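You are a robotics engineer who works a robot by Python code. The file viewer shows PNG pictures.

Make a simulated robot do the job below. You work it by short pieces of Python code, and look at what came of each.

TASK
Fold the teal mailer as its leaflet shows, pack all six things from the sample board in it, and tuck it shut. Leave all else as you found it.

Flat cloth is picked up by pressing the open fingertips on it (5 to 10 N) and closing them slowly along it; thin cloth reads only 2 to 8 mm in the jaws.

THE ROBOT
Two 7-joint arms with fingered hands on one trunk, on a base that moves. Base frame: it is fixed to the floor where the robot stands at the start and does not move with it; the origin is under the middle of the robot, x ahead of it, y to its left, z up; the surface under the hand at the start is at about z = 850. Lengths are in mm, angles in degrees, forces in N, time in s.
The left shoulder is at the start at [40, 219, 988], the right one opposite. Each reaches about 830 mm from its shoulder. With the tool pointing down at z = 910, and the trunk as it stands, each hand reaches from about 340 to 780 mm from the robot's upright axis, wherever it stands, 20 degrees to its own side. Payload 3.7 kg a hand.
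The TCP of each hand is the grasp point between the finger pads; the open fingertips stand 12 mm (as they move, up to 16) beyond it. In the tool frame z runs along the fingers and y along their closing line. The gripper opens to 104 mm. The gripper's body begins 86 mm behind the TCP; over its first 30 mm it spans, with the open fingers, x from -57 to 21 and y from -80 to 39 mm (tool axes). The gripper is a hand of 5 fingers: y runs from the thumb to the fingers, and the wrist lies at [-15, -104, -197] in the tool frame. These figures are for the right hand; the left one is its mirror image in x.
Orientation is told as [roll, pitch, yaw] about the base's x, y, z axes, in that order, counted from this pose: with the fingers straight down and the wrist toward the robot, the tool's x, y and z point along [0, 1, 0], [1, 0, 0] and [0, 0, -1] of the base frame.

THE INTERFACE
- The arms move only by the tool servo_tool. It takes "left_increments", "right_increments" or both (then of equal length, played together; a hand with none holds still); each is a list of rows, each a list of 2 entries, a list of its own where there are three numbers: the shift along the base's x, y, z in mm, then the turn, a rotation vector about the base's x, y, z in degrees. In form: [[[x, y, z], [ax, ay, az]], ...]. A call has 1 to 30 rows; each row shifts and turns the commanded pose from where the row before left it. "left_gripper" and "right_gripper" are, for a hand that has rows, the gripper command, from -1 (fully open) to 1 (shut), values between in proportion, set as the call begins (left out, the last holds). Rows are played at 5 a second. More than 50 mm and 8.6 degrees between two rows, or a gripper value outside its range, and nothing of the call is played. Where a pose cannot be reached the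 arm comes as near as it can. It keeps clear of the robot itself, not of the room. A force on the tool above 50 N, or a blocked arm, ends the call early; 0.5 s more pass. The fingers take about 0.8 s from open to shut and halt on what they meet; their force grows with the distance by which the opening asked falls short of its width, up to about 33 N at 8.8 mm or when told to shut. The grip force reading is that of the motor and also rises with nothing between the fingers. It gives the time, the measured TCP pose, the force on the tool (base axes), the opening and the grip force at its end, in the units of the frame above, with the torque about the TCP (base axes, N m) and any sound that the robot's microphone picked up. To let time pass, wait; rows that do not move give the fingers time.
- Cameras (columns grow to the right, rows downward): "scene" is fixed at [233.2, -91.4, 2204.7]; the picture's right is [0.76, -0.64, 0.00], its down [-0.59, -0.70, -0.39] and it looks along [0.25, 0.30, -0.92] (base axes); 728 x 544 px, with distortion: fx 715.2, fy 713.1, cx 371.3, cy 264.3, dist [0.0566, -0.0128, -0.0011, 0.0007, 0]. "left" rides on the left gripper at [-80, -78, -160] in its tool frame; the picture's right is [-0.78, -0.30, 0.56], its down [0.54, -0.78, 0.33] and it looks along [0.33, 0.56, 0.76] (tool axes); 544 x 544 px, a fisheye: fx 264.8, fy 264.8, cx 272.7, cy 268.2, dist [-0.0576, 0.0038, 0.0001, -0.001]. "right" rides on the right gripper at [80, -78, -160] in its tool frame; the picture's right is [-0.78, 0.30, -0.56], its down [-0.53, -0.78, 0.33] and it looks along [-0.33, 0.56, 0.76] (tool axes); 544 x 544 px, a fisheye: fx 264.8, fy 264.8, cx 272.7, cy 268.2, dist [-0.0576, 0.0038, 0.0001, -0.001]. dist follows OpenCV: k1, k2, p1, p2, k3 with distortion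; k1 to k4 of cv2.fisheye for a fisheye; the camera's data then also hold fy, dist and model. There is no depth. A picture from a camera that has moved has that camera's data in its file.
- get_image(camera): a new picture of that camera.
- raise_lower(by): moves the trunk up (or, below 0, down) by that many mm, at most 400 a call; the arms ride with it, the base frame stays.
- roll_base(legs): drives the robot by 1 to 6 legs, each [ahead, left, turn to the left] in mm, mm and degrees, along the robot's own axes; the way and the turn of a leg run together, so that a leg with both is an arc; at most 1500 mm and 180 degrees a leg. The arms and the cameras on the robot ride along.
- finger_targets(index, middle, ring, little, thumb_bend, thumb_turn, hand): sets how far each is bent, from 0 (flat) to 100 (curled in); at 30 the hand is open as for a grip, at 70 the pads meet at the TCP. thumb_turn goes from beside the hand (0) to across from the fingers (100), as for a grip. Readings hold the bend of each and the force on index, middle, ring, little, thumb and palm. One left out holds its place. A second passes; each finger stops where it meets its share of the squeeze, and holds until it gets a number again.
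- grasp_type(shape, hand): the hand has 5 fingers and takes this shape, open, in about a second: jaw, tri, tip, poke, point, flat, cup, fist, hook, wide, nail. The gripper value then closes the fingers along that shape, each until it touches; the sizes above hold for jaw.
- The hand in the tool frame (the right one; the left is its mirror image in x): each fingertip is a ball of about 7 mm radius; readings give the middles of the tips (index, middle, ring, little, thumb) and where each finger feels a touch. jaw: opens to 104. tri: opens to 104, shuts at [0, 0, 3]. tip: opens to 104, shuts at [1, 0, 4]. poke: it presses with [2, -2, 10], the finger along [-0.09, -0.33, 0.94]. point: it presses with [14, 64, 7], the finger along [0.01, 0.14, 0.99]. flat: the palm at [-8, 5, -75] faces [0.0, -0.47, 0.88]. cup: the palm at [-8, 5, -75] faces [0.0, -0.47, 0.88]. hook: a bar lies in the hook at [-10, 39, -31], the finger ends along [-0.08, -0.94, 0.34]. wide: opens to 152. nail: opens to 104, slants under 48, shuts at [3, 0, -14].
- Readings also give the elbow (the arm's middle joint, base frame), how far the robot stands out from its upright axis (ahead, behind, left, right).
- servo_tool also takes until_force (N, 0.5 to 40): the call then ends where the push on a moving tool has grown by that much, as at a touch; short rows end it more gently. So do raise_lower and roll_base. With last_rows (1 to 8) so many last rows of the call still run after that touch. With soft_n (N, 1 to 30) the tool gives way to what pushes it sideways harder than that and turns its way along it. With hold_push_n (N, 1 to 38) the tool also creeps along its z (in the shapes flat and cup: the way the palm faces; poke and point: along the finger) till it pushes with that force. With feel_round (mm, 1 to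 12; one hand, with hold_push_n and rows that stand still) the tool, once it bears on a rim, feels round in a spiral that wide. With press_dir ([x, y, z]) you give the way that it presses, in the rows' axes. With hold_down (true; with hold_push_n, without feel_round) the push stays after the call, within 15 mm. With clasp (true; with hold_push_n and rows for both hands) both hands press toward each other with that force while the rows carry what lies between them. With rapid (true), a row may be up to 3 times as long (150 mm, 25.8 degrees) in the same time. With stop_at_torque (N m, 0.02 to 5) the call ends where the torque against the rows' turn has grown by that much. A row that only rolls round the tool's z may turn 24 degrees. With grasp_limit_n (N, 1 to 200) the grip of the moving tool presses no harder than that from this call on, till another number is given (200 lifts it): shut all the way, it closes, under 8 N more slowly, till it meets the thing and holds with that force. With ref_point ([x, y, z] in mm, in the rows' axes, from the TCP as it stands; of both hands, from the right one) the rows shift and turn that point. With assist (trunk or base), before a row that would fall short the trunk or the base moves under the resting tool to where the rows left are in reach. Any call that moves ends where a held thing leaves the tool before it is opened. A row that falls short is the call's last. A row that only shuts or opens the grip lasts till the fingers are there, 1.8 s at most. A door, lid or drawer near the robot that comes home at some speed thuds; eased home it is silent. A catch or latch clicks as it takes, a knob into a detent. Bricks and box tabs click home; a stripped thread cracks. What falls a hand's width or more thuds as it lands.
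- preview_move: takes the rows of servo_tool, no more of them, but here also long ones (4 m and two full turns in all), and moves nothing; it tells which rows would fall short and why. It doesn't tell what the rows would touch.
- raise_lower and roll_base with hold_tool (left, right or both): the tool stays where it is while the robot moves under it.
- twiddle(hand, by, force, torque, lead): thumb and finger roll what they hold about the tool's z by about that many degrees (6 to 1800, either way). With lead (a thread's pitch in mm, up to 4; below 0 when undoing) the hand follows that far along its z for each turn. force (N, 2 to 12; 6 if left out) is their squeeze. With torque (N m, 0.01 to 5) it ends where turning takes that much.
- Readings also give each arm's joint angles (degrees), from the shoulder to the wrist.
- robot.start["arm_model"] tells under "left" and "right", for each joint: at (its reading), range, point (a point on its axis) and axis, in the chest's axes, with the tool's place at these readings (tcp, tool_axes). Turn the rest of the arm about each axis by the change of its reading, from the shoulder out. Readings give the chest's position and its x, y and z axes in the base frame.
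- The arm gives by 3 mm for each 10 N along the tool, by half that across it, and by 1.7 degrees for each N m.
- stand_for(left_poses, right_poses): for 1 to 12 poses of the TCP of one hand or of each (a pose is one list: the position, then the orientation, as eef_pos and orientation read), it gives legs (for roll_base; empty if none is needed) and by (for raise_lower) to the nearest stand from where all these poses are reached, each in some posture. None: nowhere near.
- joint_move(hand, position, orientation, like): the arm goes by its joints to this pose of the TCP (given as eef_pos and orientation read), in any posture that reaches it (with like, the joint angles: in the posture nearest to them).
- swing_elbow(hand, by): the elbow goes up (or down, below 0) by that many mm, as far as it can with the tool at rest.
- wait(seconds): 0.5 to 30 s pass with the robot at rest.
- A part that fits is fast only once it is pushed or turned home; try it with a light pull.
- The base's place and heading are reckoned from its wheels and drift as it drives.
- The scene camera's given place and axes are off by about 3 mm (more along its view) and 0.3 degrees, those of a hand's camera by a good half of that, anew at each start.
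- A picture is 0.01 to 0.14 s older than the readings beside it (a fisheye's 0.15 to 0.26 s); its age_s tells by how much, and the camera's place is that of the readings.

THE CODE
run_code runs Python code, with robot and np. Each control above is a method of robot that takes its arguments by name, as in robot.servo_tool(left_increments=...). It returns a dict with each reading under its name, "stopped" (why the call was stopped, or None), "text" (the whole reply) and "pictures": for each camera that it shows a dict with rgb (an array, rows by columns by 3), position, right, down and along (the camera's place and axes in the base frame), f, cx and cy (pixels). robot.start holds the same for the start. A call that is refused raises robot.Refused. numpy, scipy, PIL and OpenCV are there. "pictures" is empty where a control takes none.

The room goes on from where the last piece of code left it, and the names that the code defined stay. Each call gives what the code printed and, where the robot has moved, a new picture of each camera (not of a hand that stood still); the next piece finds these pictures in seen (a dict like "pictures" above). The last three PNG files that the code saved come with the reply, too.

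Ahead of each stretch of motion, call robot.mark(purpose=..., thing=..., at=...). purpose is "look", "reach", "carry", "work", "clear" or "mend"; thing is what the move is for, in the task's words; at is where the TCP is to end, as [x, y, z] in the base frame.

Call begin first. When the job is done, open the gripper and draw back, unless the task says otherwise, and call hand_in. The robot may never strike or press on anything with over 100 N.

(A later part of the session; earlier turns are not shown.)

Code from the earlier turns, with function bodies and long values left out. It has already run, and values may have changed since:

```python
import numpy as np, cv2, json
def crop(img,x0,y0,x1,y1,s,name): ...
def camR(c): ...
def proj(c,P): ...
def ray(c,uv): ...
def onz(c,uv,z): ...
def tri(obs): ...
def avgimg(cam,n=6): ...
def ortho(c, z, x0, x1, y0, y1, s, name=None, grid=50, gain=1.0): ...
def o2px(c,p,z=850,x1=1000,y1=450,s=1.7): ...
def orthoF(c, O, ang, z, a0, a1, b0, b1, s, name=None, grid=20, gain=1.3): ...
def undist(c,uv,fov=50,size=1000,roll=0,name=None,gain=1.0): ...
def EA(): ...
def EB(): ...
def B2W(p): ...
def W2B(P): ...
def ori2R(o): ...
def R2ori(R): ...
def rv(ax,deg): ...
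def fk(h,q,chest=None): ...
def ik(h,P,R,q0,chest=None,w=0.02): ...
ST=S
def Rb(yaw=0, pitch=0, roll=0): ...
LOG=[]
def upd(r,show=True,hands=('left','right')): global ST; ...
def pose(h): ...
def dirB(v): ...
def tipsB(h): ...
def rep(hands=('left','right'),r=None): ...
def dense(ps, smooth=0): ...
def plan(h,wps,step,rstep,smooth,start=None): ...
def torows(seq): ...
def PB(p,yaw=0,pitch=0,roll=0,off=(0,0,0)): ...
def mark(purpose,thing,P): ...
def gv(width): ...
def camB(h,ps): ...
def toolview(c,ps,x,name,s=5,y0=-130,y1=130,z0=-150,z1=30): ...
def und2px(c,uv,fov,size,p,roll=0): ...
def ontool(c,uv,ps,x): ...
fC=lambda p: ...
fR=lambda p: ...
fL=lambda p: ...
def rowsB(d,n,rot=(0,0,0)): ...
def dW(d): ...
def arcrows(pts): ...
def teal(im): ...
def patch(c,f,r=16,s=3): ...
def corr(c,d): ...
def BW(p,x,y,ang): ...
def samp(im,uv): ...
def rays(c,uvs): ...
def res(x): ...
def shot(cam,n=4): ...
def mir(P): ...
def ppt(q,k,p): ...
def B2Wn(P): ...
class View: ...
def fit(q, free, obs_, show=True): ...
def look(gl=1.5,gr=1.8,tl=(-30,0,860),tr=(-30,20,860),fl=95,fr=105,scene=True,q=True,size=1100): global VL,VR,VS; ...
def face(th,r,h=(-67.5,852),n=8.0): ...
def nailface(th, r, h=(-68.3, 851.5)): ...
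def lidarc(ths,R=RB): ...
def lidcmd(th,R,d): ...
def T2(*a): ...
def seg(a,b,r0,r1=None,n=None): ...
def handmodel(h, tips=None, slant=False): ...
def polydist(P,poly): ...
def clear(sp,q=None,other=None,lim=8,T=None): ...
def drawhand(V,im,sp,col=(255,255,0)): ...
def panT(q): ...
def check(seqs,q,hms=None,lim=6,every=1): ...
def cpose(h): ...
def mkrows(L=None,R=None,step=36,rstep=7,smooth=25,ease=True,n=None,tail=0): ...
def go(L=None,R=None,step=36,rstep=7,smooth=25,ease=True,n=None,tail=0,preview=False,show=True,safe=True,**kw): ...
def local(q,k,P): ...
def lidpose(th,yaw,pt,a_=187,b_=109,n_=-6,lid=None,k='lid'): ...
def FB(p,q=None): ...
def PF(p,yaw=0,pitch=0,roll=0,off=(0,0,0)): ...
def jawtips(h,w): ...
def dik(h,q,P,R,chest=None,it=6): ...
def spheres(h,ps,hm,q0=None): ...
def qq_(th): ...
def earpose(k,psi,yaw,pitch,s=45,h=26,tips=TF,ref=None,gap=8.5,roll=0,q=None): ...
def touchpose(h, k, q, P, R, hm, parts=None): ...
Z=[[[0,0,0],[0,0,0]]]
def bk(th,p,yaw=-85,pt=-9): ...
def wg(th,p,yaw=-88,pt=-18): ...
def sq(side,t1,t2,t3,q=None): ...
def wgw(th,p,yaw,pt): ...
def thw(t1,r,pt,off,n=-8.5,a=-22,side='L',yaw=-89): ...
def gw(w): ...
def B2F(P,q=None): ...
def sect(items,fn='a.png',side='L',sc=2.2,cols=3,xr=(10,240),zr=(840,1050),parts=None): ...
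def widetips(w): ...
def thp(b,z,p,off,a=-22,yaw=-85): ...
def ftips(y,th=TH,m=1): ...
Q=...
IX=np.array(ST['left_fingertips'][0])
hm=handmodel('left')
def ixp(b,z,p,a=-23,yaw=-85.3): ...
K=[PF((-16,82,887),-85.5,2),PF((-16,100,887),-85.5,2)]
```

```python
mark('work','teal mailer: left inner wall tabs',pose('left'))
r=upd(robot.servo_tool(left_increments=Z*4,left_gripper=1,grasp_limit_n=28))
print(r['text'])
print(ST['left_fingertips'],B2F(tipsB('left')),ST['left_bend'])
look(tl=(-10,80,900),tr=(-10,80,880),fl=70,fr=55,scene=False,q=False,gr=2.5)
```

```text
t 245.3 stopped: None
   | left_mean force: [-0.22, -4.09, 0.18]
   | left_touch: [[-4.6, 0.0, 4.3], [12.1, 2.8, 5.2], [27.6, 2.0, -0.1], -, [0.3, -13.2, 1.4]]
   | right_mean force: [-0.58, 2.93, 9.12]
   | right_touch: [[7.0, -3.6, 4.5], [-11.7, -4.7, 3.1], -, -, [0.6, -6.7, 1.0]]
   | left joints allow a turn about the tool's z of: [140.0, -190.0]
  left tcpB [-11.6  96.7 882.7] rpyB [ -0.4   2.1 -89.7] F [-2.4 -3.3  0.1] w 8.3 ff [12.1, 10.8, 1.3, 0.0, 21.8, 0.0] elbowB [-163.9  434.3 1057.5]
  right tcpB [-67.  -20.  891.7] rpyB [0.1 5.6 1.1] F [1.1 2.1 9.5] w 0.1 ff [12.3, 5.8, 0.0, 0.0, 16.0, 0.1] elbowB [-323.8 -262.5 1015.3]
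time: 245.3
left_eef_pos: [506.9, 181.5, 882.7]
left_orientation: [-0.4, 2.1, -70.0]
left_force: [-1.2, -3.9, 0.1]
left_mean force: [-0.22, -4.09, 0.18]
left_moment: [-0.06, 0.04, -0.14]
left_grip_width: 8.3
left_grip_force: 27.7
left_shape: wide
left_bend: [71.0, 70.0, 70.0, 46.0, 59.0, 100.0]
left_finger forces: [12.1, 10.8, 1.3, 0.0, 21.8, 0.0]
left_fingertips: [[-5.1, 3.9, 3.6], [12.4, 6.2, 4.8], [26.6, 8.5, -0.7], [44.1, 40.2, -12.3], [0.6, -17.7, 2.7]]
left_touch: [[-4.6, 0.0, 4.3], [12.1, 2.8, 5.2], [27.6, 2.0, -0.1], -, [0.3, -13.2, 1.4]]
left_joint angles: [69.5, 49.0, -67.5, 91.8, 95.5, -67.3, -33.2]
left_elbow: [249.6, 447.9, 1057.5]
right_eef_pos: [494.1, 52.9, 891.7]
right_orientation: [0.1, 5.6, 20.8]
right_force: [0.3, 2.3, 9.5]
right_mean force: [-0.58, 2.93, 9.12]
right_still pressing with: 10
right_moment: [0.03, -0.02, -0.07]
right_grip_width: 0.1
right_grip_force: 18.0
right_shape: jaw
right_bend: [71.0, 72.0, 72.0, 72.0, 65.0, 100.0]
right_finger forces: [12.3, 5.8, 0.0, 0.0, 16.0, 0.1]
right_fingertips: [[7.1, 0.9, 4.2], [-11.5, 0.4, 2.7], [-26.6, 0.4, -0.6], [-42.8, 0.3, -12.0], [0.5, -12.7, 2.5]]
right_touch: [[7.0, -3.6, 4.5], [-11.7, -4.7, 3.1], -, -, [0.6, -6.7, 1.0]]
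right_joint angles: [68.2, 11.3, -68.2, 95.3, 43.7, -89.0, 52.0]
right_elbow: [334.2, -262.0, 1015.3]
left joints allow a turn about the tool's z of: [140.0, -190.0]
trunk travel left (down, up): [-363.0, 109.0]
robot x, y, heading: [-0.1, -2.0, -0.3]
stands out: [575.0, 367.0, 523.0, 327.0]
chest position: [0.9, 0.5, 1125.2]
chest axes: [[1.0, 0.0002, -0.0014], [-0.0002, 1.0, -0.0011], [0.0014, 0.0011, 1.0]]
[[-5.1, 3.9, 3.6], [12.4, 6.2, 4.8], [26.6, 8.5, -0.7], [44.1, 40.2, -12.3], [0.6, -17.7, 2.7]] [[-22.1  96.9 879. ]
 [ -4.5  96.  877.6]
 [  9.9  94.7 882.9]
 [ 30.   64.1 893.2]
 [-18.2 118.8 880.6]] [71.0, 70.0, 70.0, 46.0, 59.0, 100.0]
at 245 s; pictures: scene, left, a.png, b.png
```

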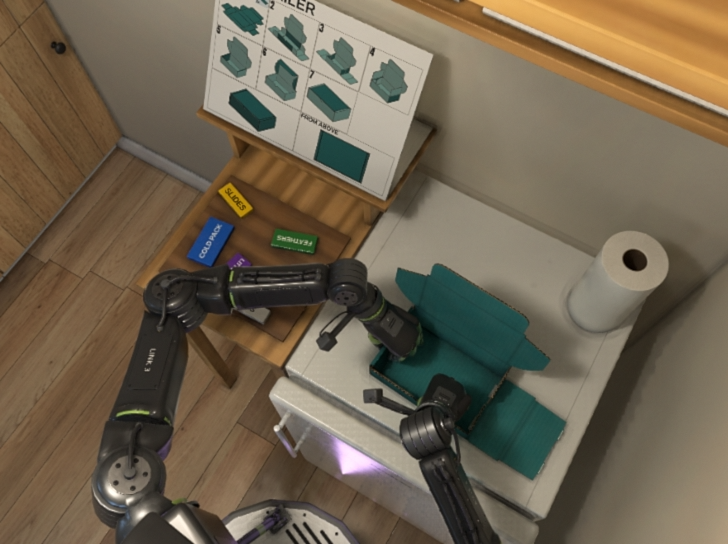

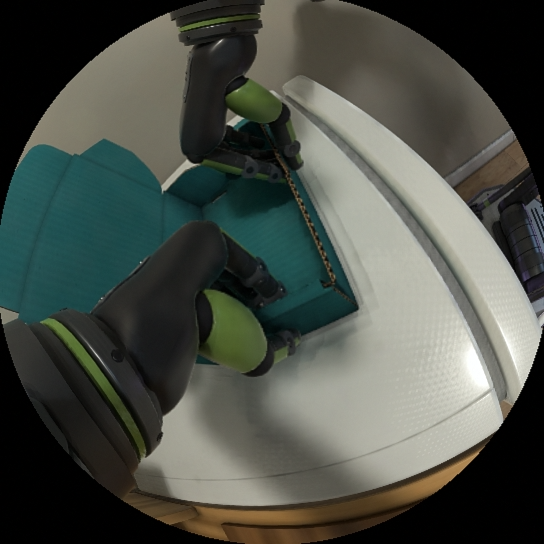

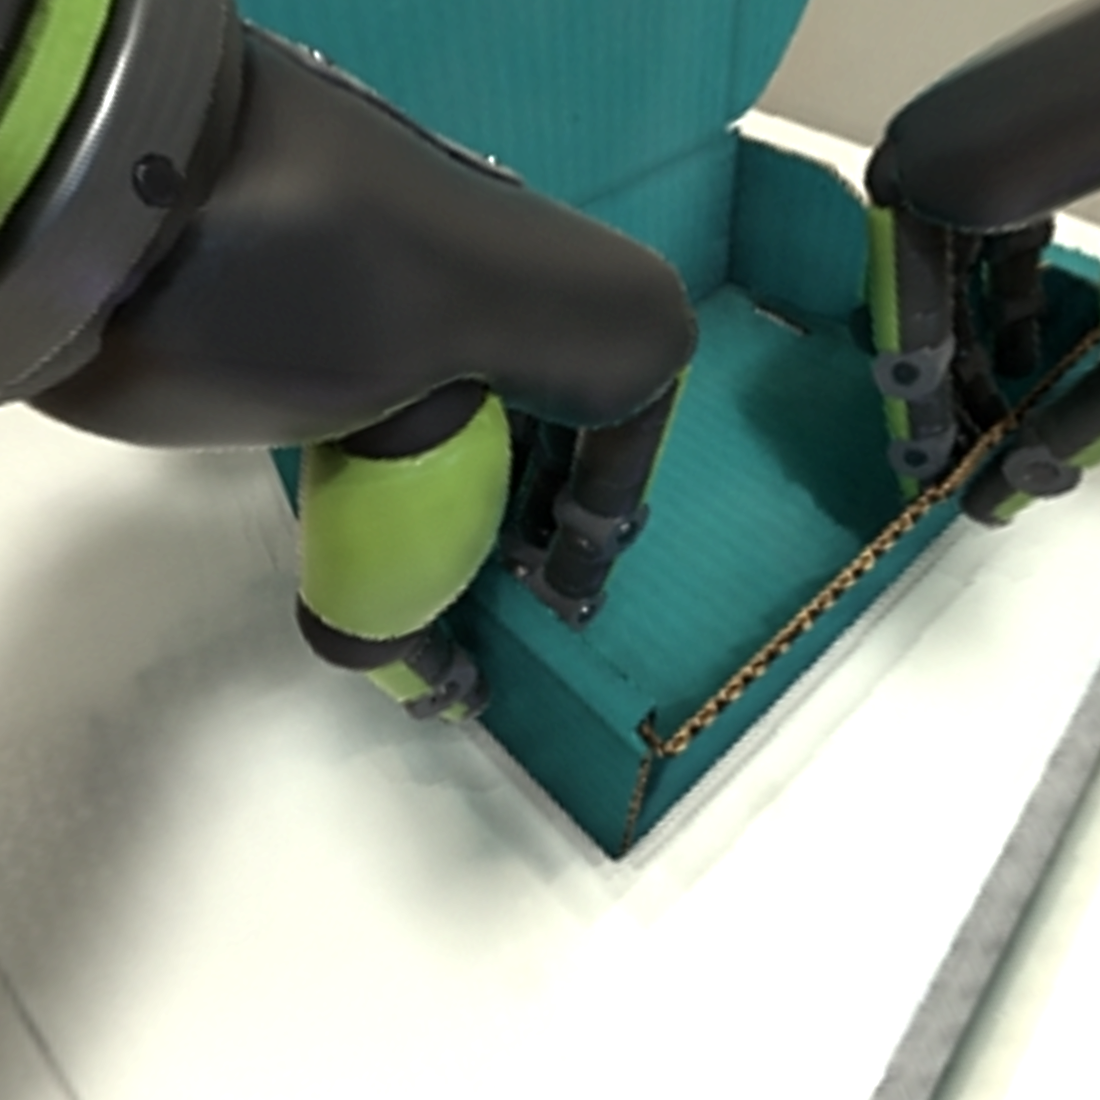

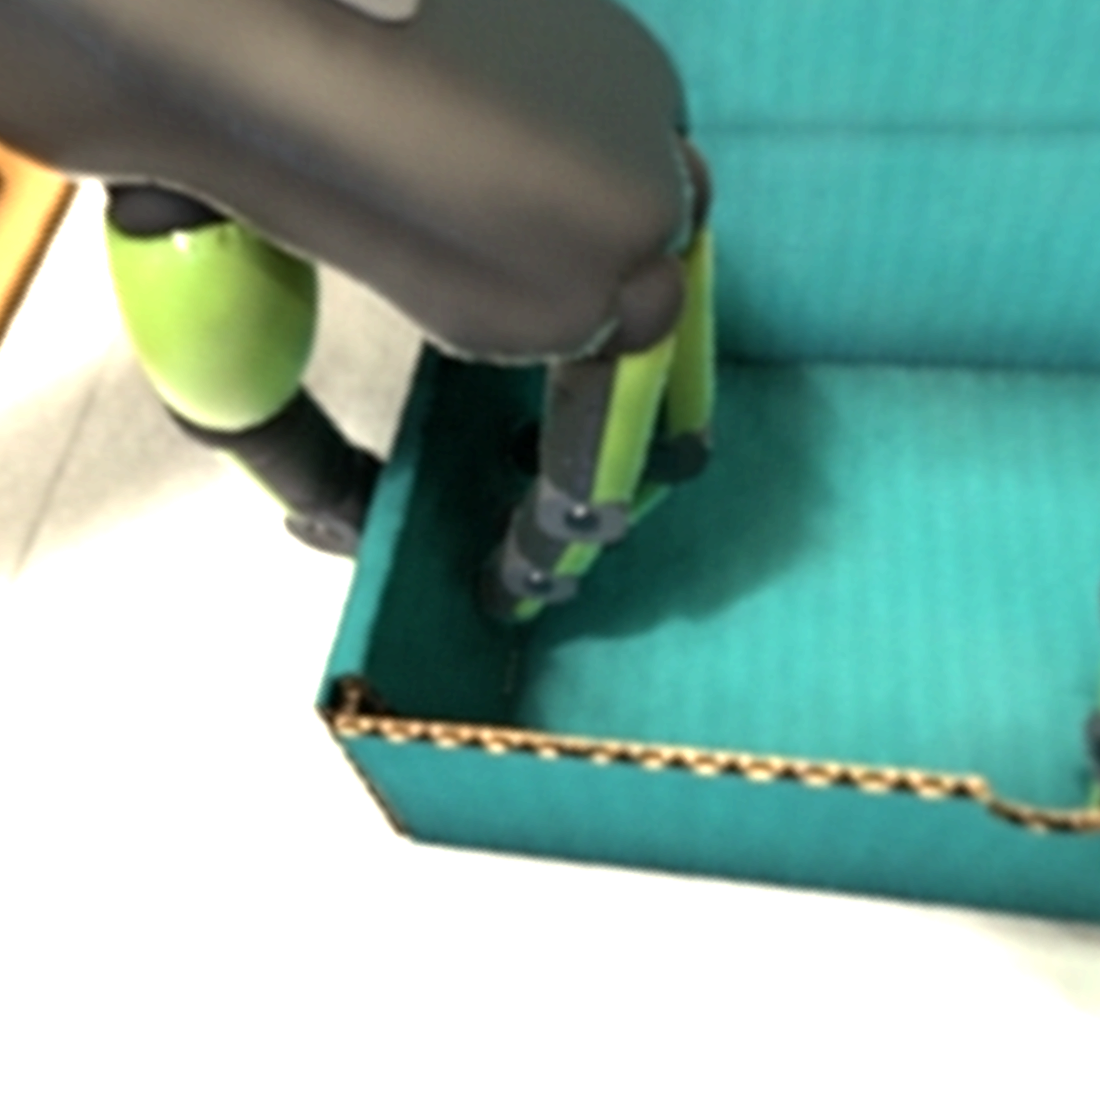

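```python
cl,cr=shot('left'),shot('right')
VL=View(cl,FB((-62,103,905)),26,1000); VR=View(cr,FB((-45,100,885)),26,1000)
VL.img('a.png',None,gain=2.2); VR.img('b.png',None,gain=3.2)
VS=View(shot('scene'),(60,0,880),26,1100); VS.img('c.png',Q,gain=1.4)
```

```text
at 245 s; pictures: a.png, b.png, c.png
```

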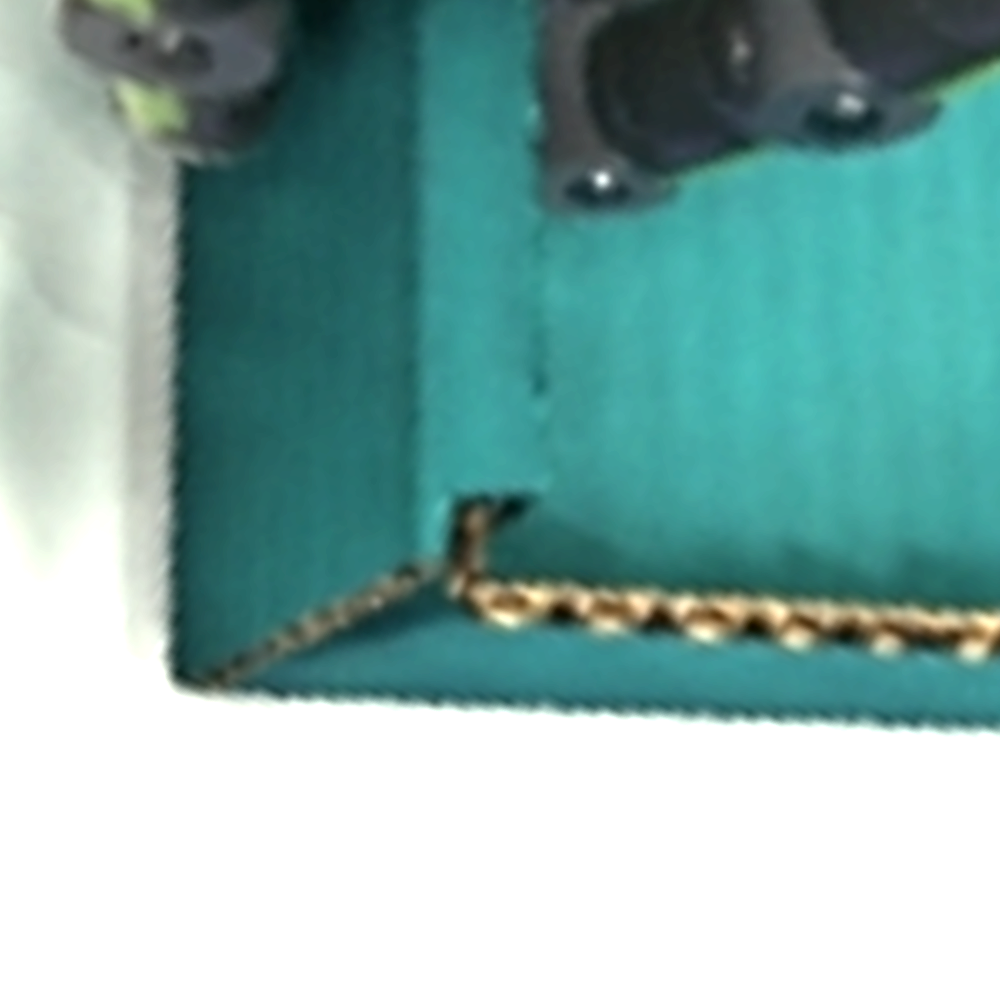

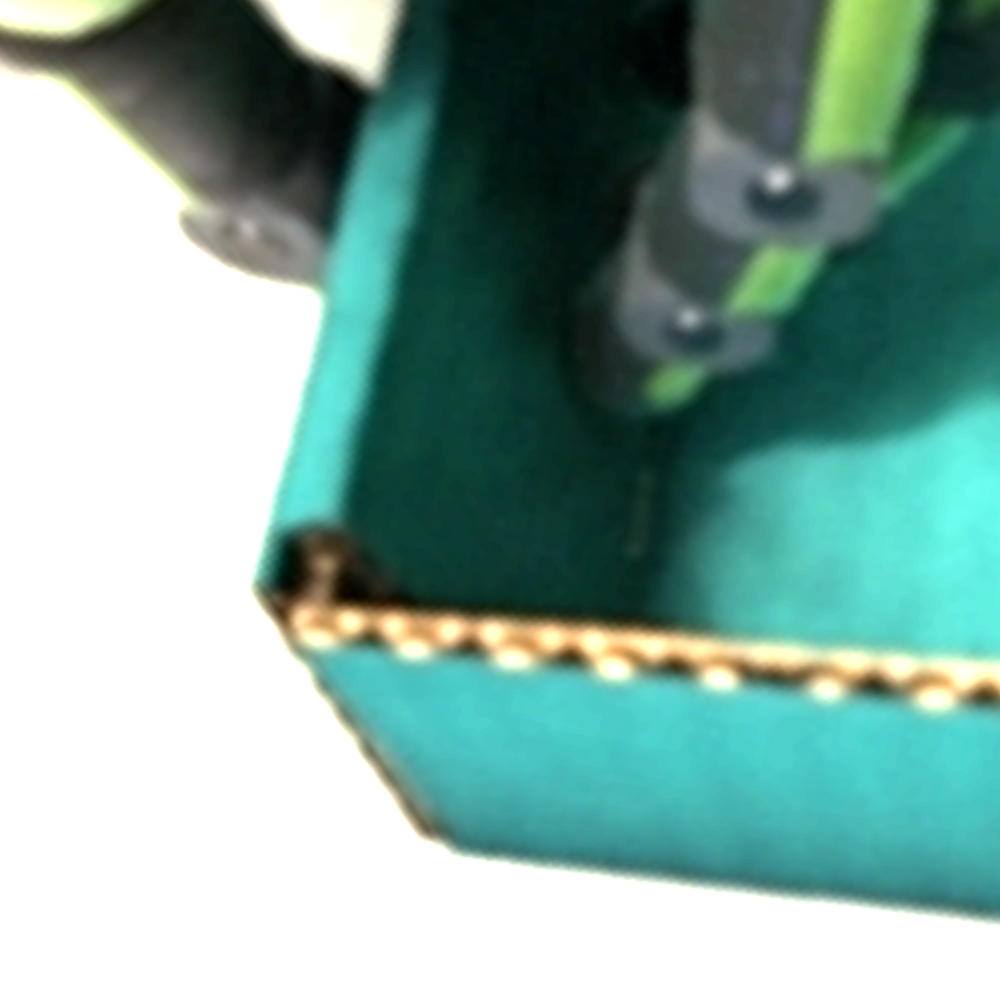

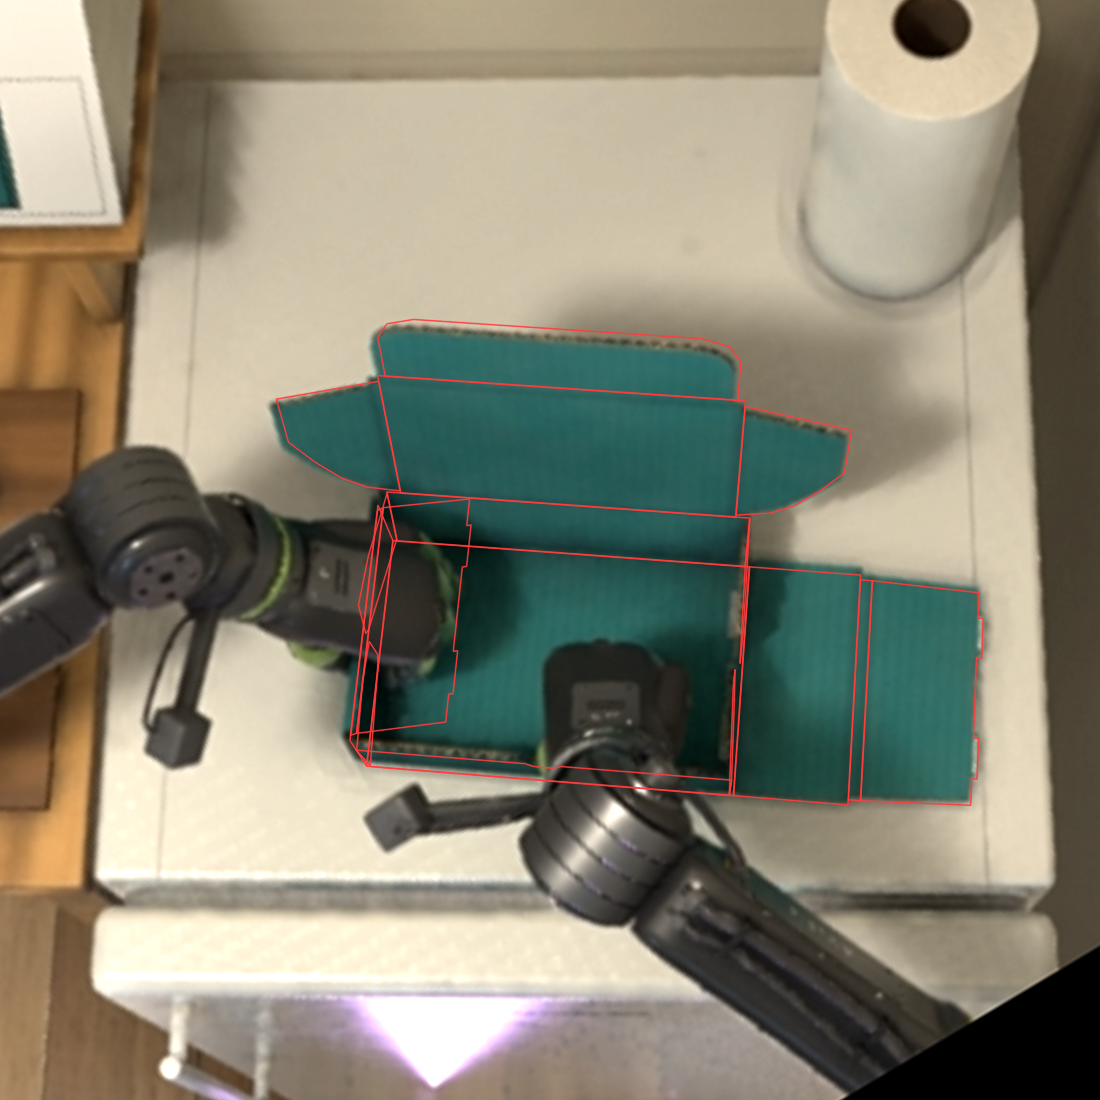

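```python
mark('work','teal mailer: left inner wall tabs',(pose('left')[0]-np.array([0,0,4]),None))
r=upd(robot.servo_tool(left_increments=Z*6,hold_push_n=20))
print([l for l in r['text'].split('\n') if not l.startswith(('left_','right_'))])
print(ST['left_fingertips'],B2F(tipsB('left')),ST['left_bend'])
cl,cr=shot('left'),shot('right')
VL=View(cl,FB((-30,103,895)),60,1000); VR=View(cr,FB((-45,100,885)),26,1000)
VL.img('a.png',None,gain=2.2); VR.img('b.png',None,gain=3.2)
```

```text
t 246.7 stopped: None
   | left_mean force: [-2.62, -0.94, 13.75]
   | left_touch: [[-5.0, -1.7, 3.4], [8.7, 1.2, 3.1], [26.8, 1.9, -1.0], -, [1.1, -13.1, 1.2]]
   | right_mean force: [2.93, 3.59, 8.73]
   | right_touch: [[4.7, -2.5, 3.0], [-8.8, -4.6, 2.8], -, -, [0.1, -7.4, -0.1]]
   | left joints allow a turn about the tool's z of: [140.0, -140.0]
  left tcpB [-10.7  96.9 881.4] rpyB [  0.1   1.8 -89.5] F [-1.5  0.4 19.4] w 8.6 ff [14.4, 9.2, 2.3, 0.1, 26.7, 0.0] elbowB [-162.   433.3 1050.9]
  right tcpB [-67.2 -19.7 891.6] rpyB [0.1 5.5 1.1] F [4.1 2.6 7.3] w 0.1 ff [12.7, 7.3, 0.1, 0.0, 15.5, 0.0] elbowB [-323.8 -262.5 1015.3]
['time: 246.7', "left joints allow a turn about the tool's z of: [140.0, -140.0]", 'trunk travel left (down, up): [-363.0, 109.0]', 'robot x, y, heading: [-0.1, -2.0, -0.3]', 'stands out: [575.0, 368.0, 523.0, 327.0]', 'chest position: [-0.4, 0.2, 1125.3]', 'chest axes: [[1.0, 0.0003, 0.0006], [-0.0003, 1.0, -0.0012], [-0.0006, 0.0012, 1.0]]']
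[[-4.6, 3.8, 3.4], [9.8, 5.4, 4.4], [27.5, 6.7, -1.3], [44.1, 40.2, -12.3], [0.6, -17.7, 2.7]] [[-20.7  97.2 877.9]
 [ -6.2  96.9 876.8]
 [ 11.5  96.9 882.5]
 [ 30.9  64.6 892.5]
 [-17.3 119.1 879.3]] [71.0, 70.0, 70.0, 45.0, 59.0, 100.0]
at 247 s; pictures: scene, a.png, b.png
```

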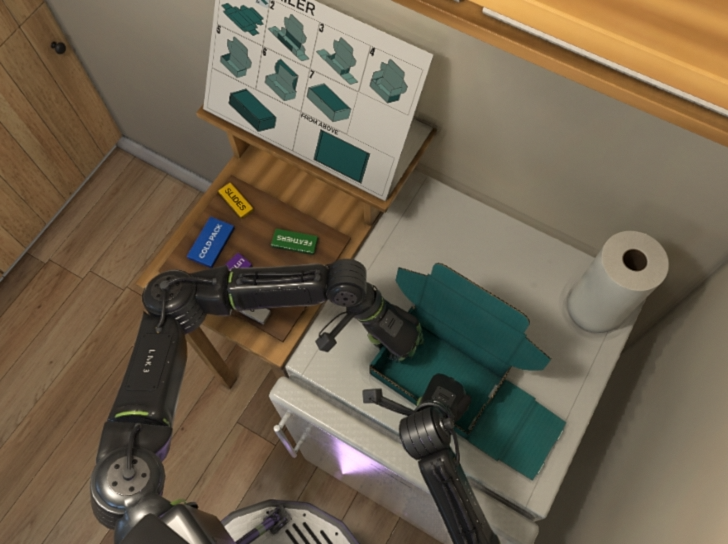

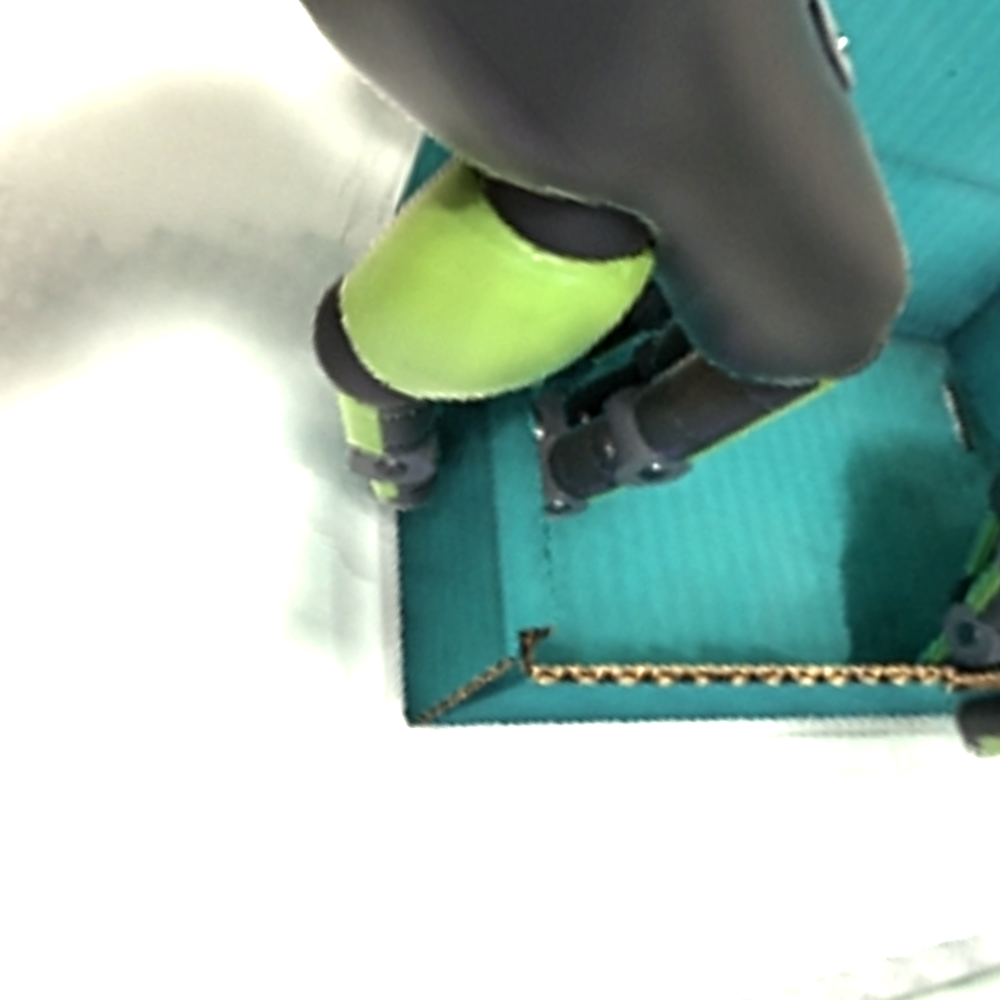

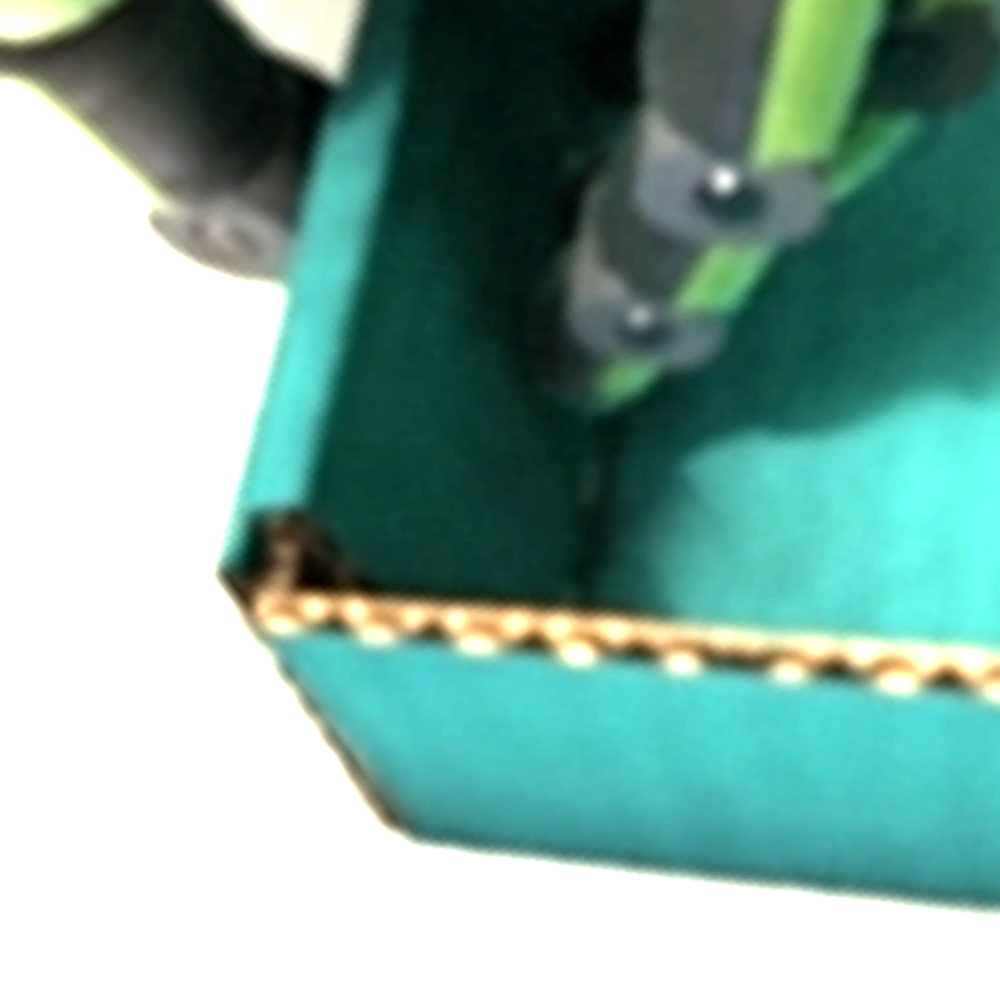

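```python
print(set(k for l in LOG for k in l if not k.startswith(('left_','right_'))))
cs=shot('scene'); VS=View(cs,(60,0,880),26,1100)
VR2=View(cr,(-10,0,890),100,1400)
Q.update(sideL=90,ridgeL=85,inL=95,ebL=90,efL=90,front=89,back=83.5,db=-3.5,da=-1)
VR2.img('c.png',Q,gain=2.2); VL.img('a.png',Q,gain=2.2); VR.img('b.png',Q,gain=3.2)
```

```text
{"right joints allow a turn about the tool's z of", 'time', 'chest position', 'stands out', 'trunk travel left (down, up)', 'stopped in row 6 (left hand)', "left joints allow a turn about the tool's z of", 'robot x, y, heading', 'stopped in row 2 (left hand)', 'stopped in row 4 (right hand)', 'left hand out of reach, approached as far as the arm can', 'stopped in row 5 (left hand)', 'stopped in row 11 (left hand)', 'stopped in row 7 (left hand)', 'stopped in row 8 (left hand)', 'chest axes', 'stopped', 'text'}
at 247 s; pictures: c.png, a.png, b.png
```

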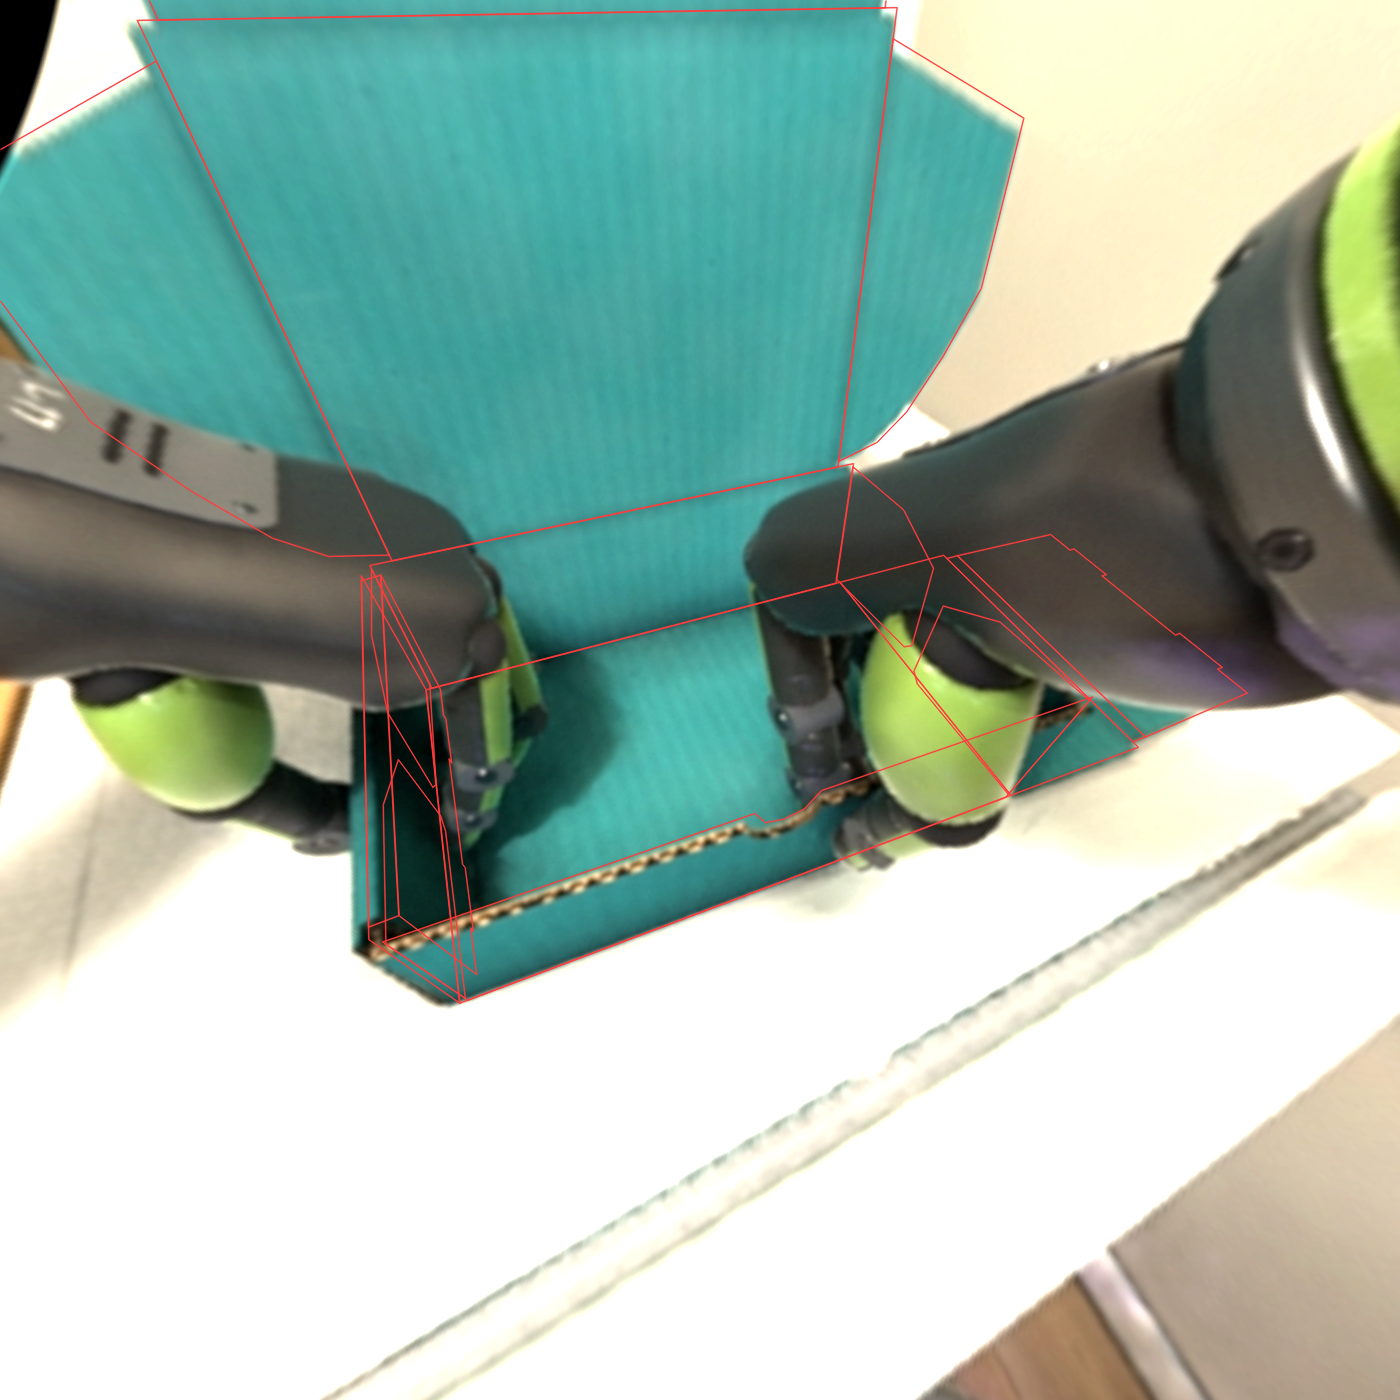

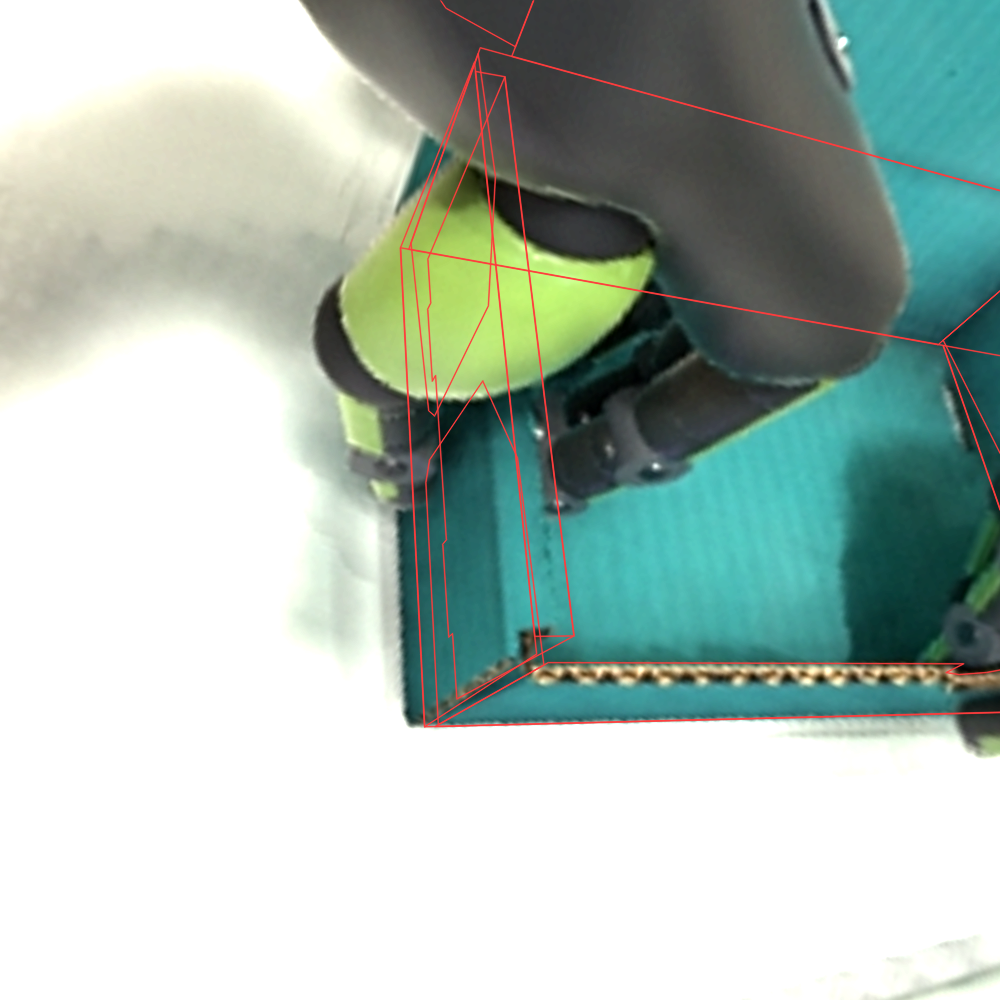

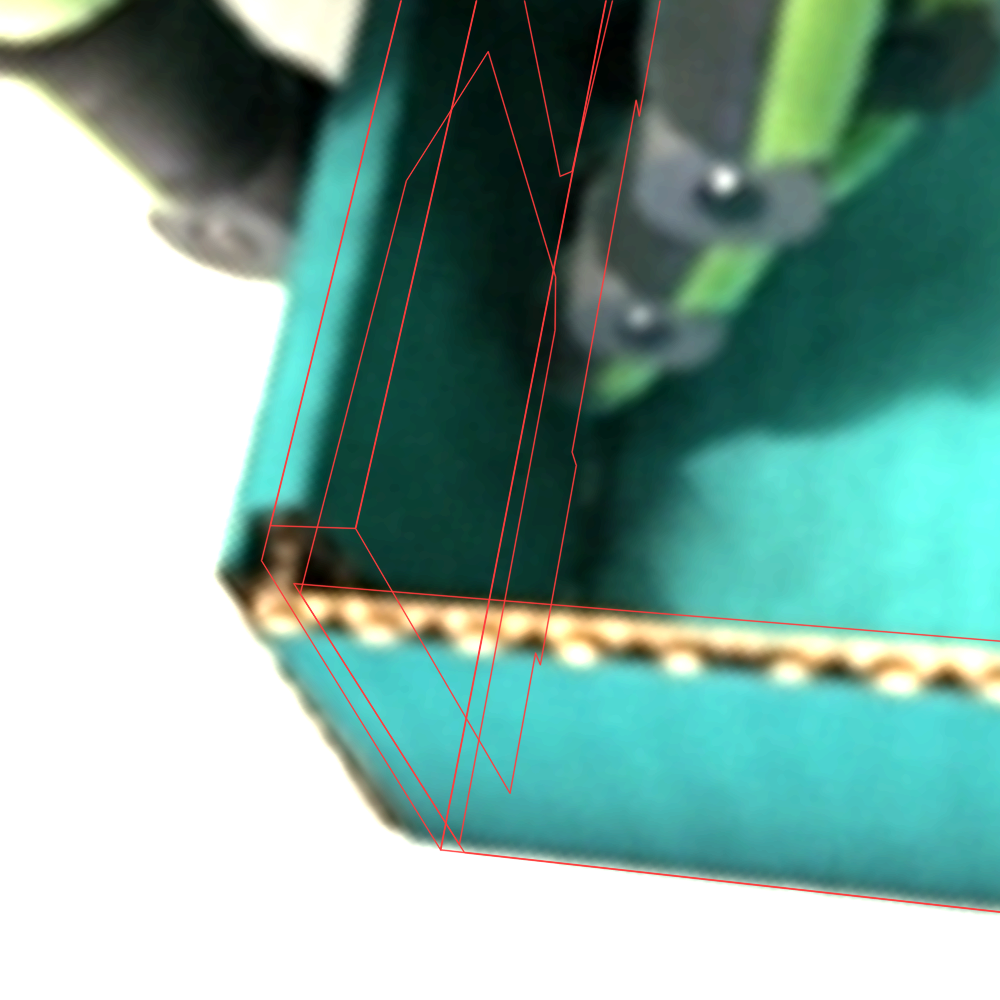

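```python
P0=pose('left')[0]
mark('work','teal mailer: left inner wall tabs',(P0-np.array([0,0,15]),None))
r=upd(robot.servo_tool(left_increments=rowsB((0,0,-8),3),left_gripper=gw(15)),hands=['left'])
print(ST['left_fingertips'],B2F(tipsB('left')),ST['left_bend'])
cl,cr=shot('left'),shot('right')
VL=View(cl,FB((-30,103,895)),60,1000); VR=View(cr,FB((-45,100,885)),26,1000)
VL.img('a.png',None,gain=2.2); VR.img('b.png',None,gain=3.2)
```

```text
t 247.8 stopped: None
   | left_touch: [[-6.9, 6.1, 8.4], [9.7, 5.7, 6.8], [27.9, 4.3, 1.5], -, [-0.6, -13.8, 2.0]]
   | right_touch: [[3.9, -2.6, 3.8], [-8.9, -5.2, 3.4], -, -, [-0.1, -6.5, 0.8]]
   | left joints allow a turn about the tool's z of: [140.0, -130.0]
  left tcpB [ -9.6  94.8 865.3] rpyB [ -0.1   1.8 -89.6] F [-0.8 -3.2  6.9] w 16.5 ff [4.4, 2.9, 0.3, 0.0, 0.2, 0.0] elbowB [-164.7  433.1 1047.6]
[[-5.9, 7.7, 4.4], [8.2, 8.7, 4.1], [26.8, 10.0, -0.6], [43.0, 31.6, -11.2], [-0.7, -21.3, 1.6]] [[-21.4  89.3 860.7]
 [ -7.2  89.5 860.9]
 [ 11.4  89.6 865.5]
 [ 29.4  69.1 875.4]
 [-18.6 118.6 864.4]] [70.0, 68.0, 68.0, 52.0, 58.0, 100.0]
at 248 s; pictures: scene, left, a.png, b.png
```

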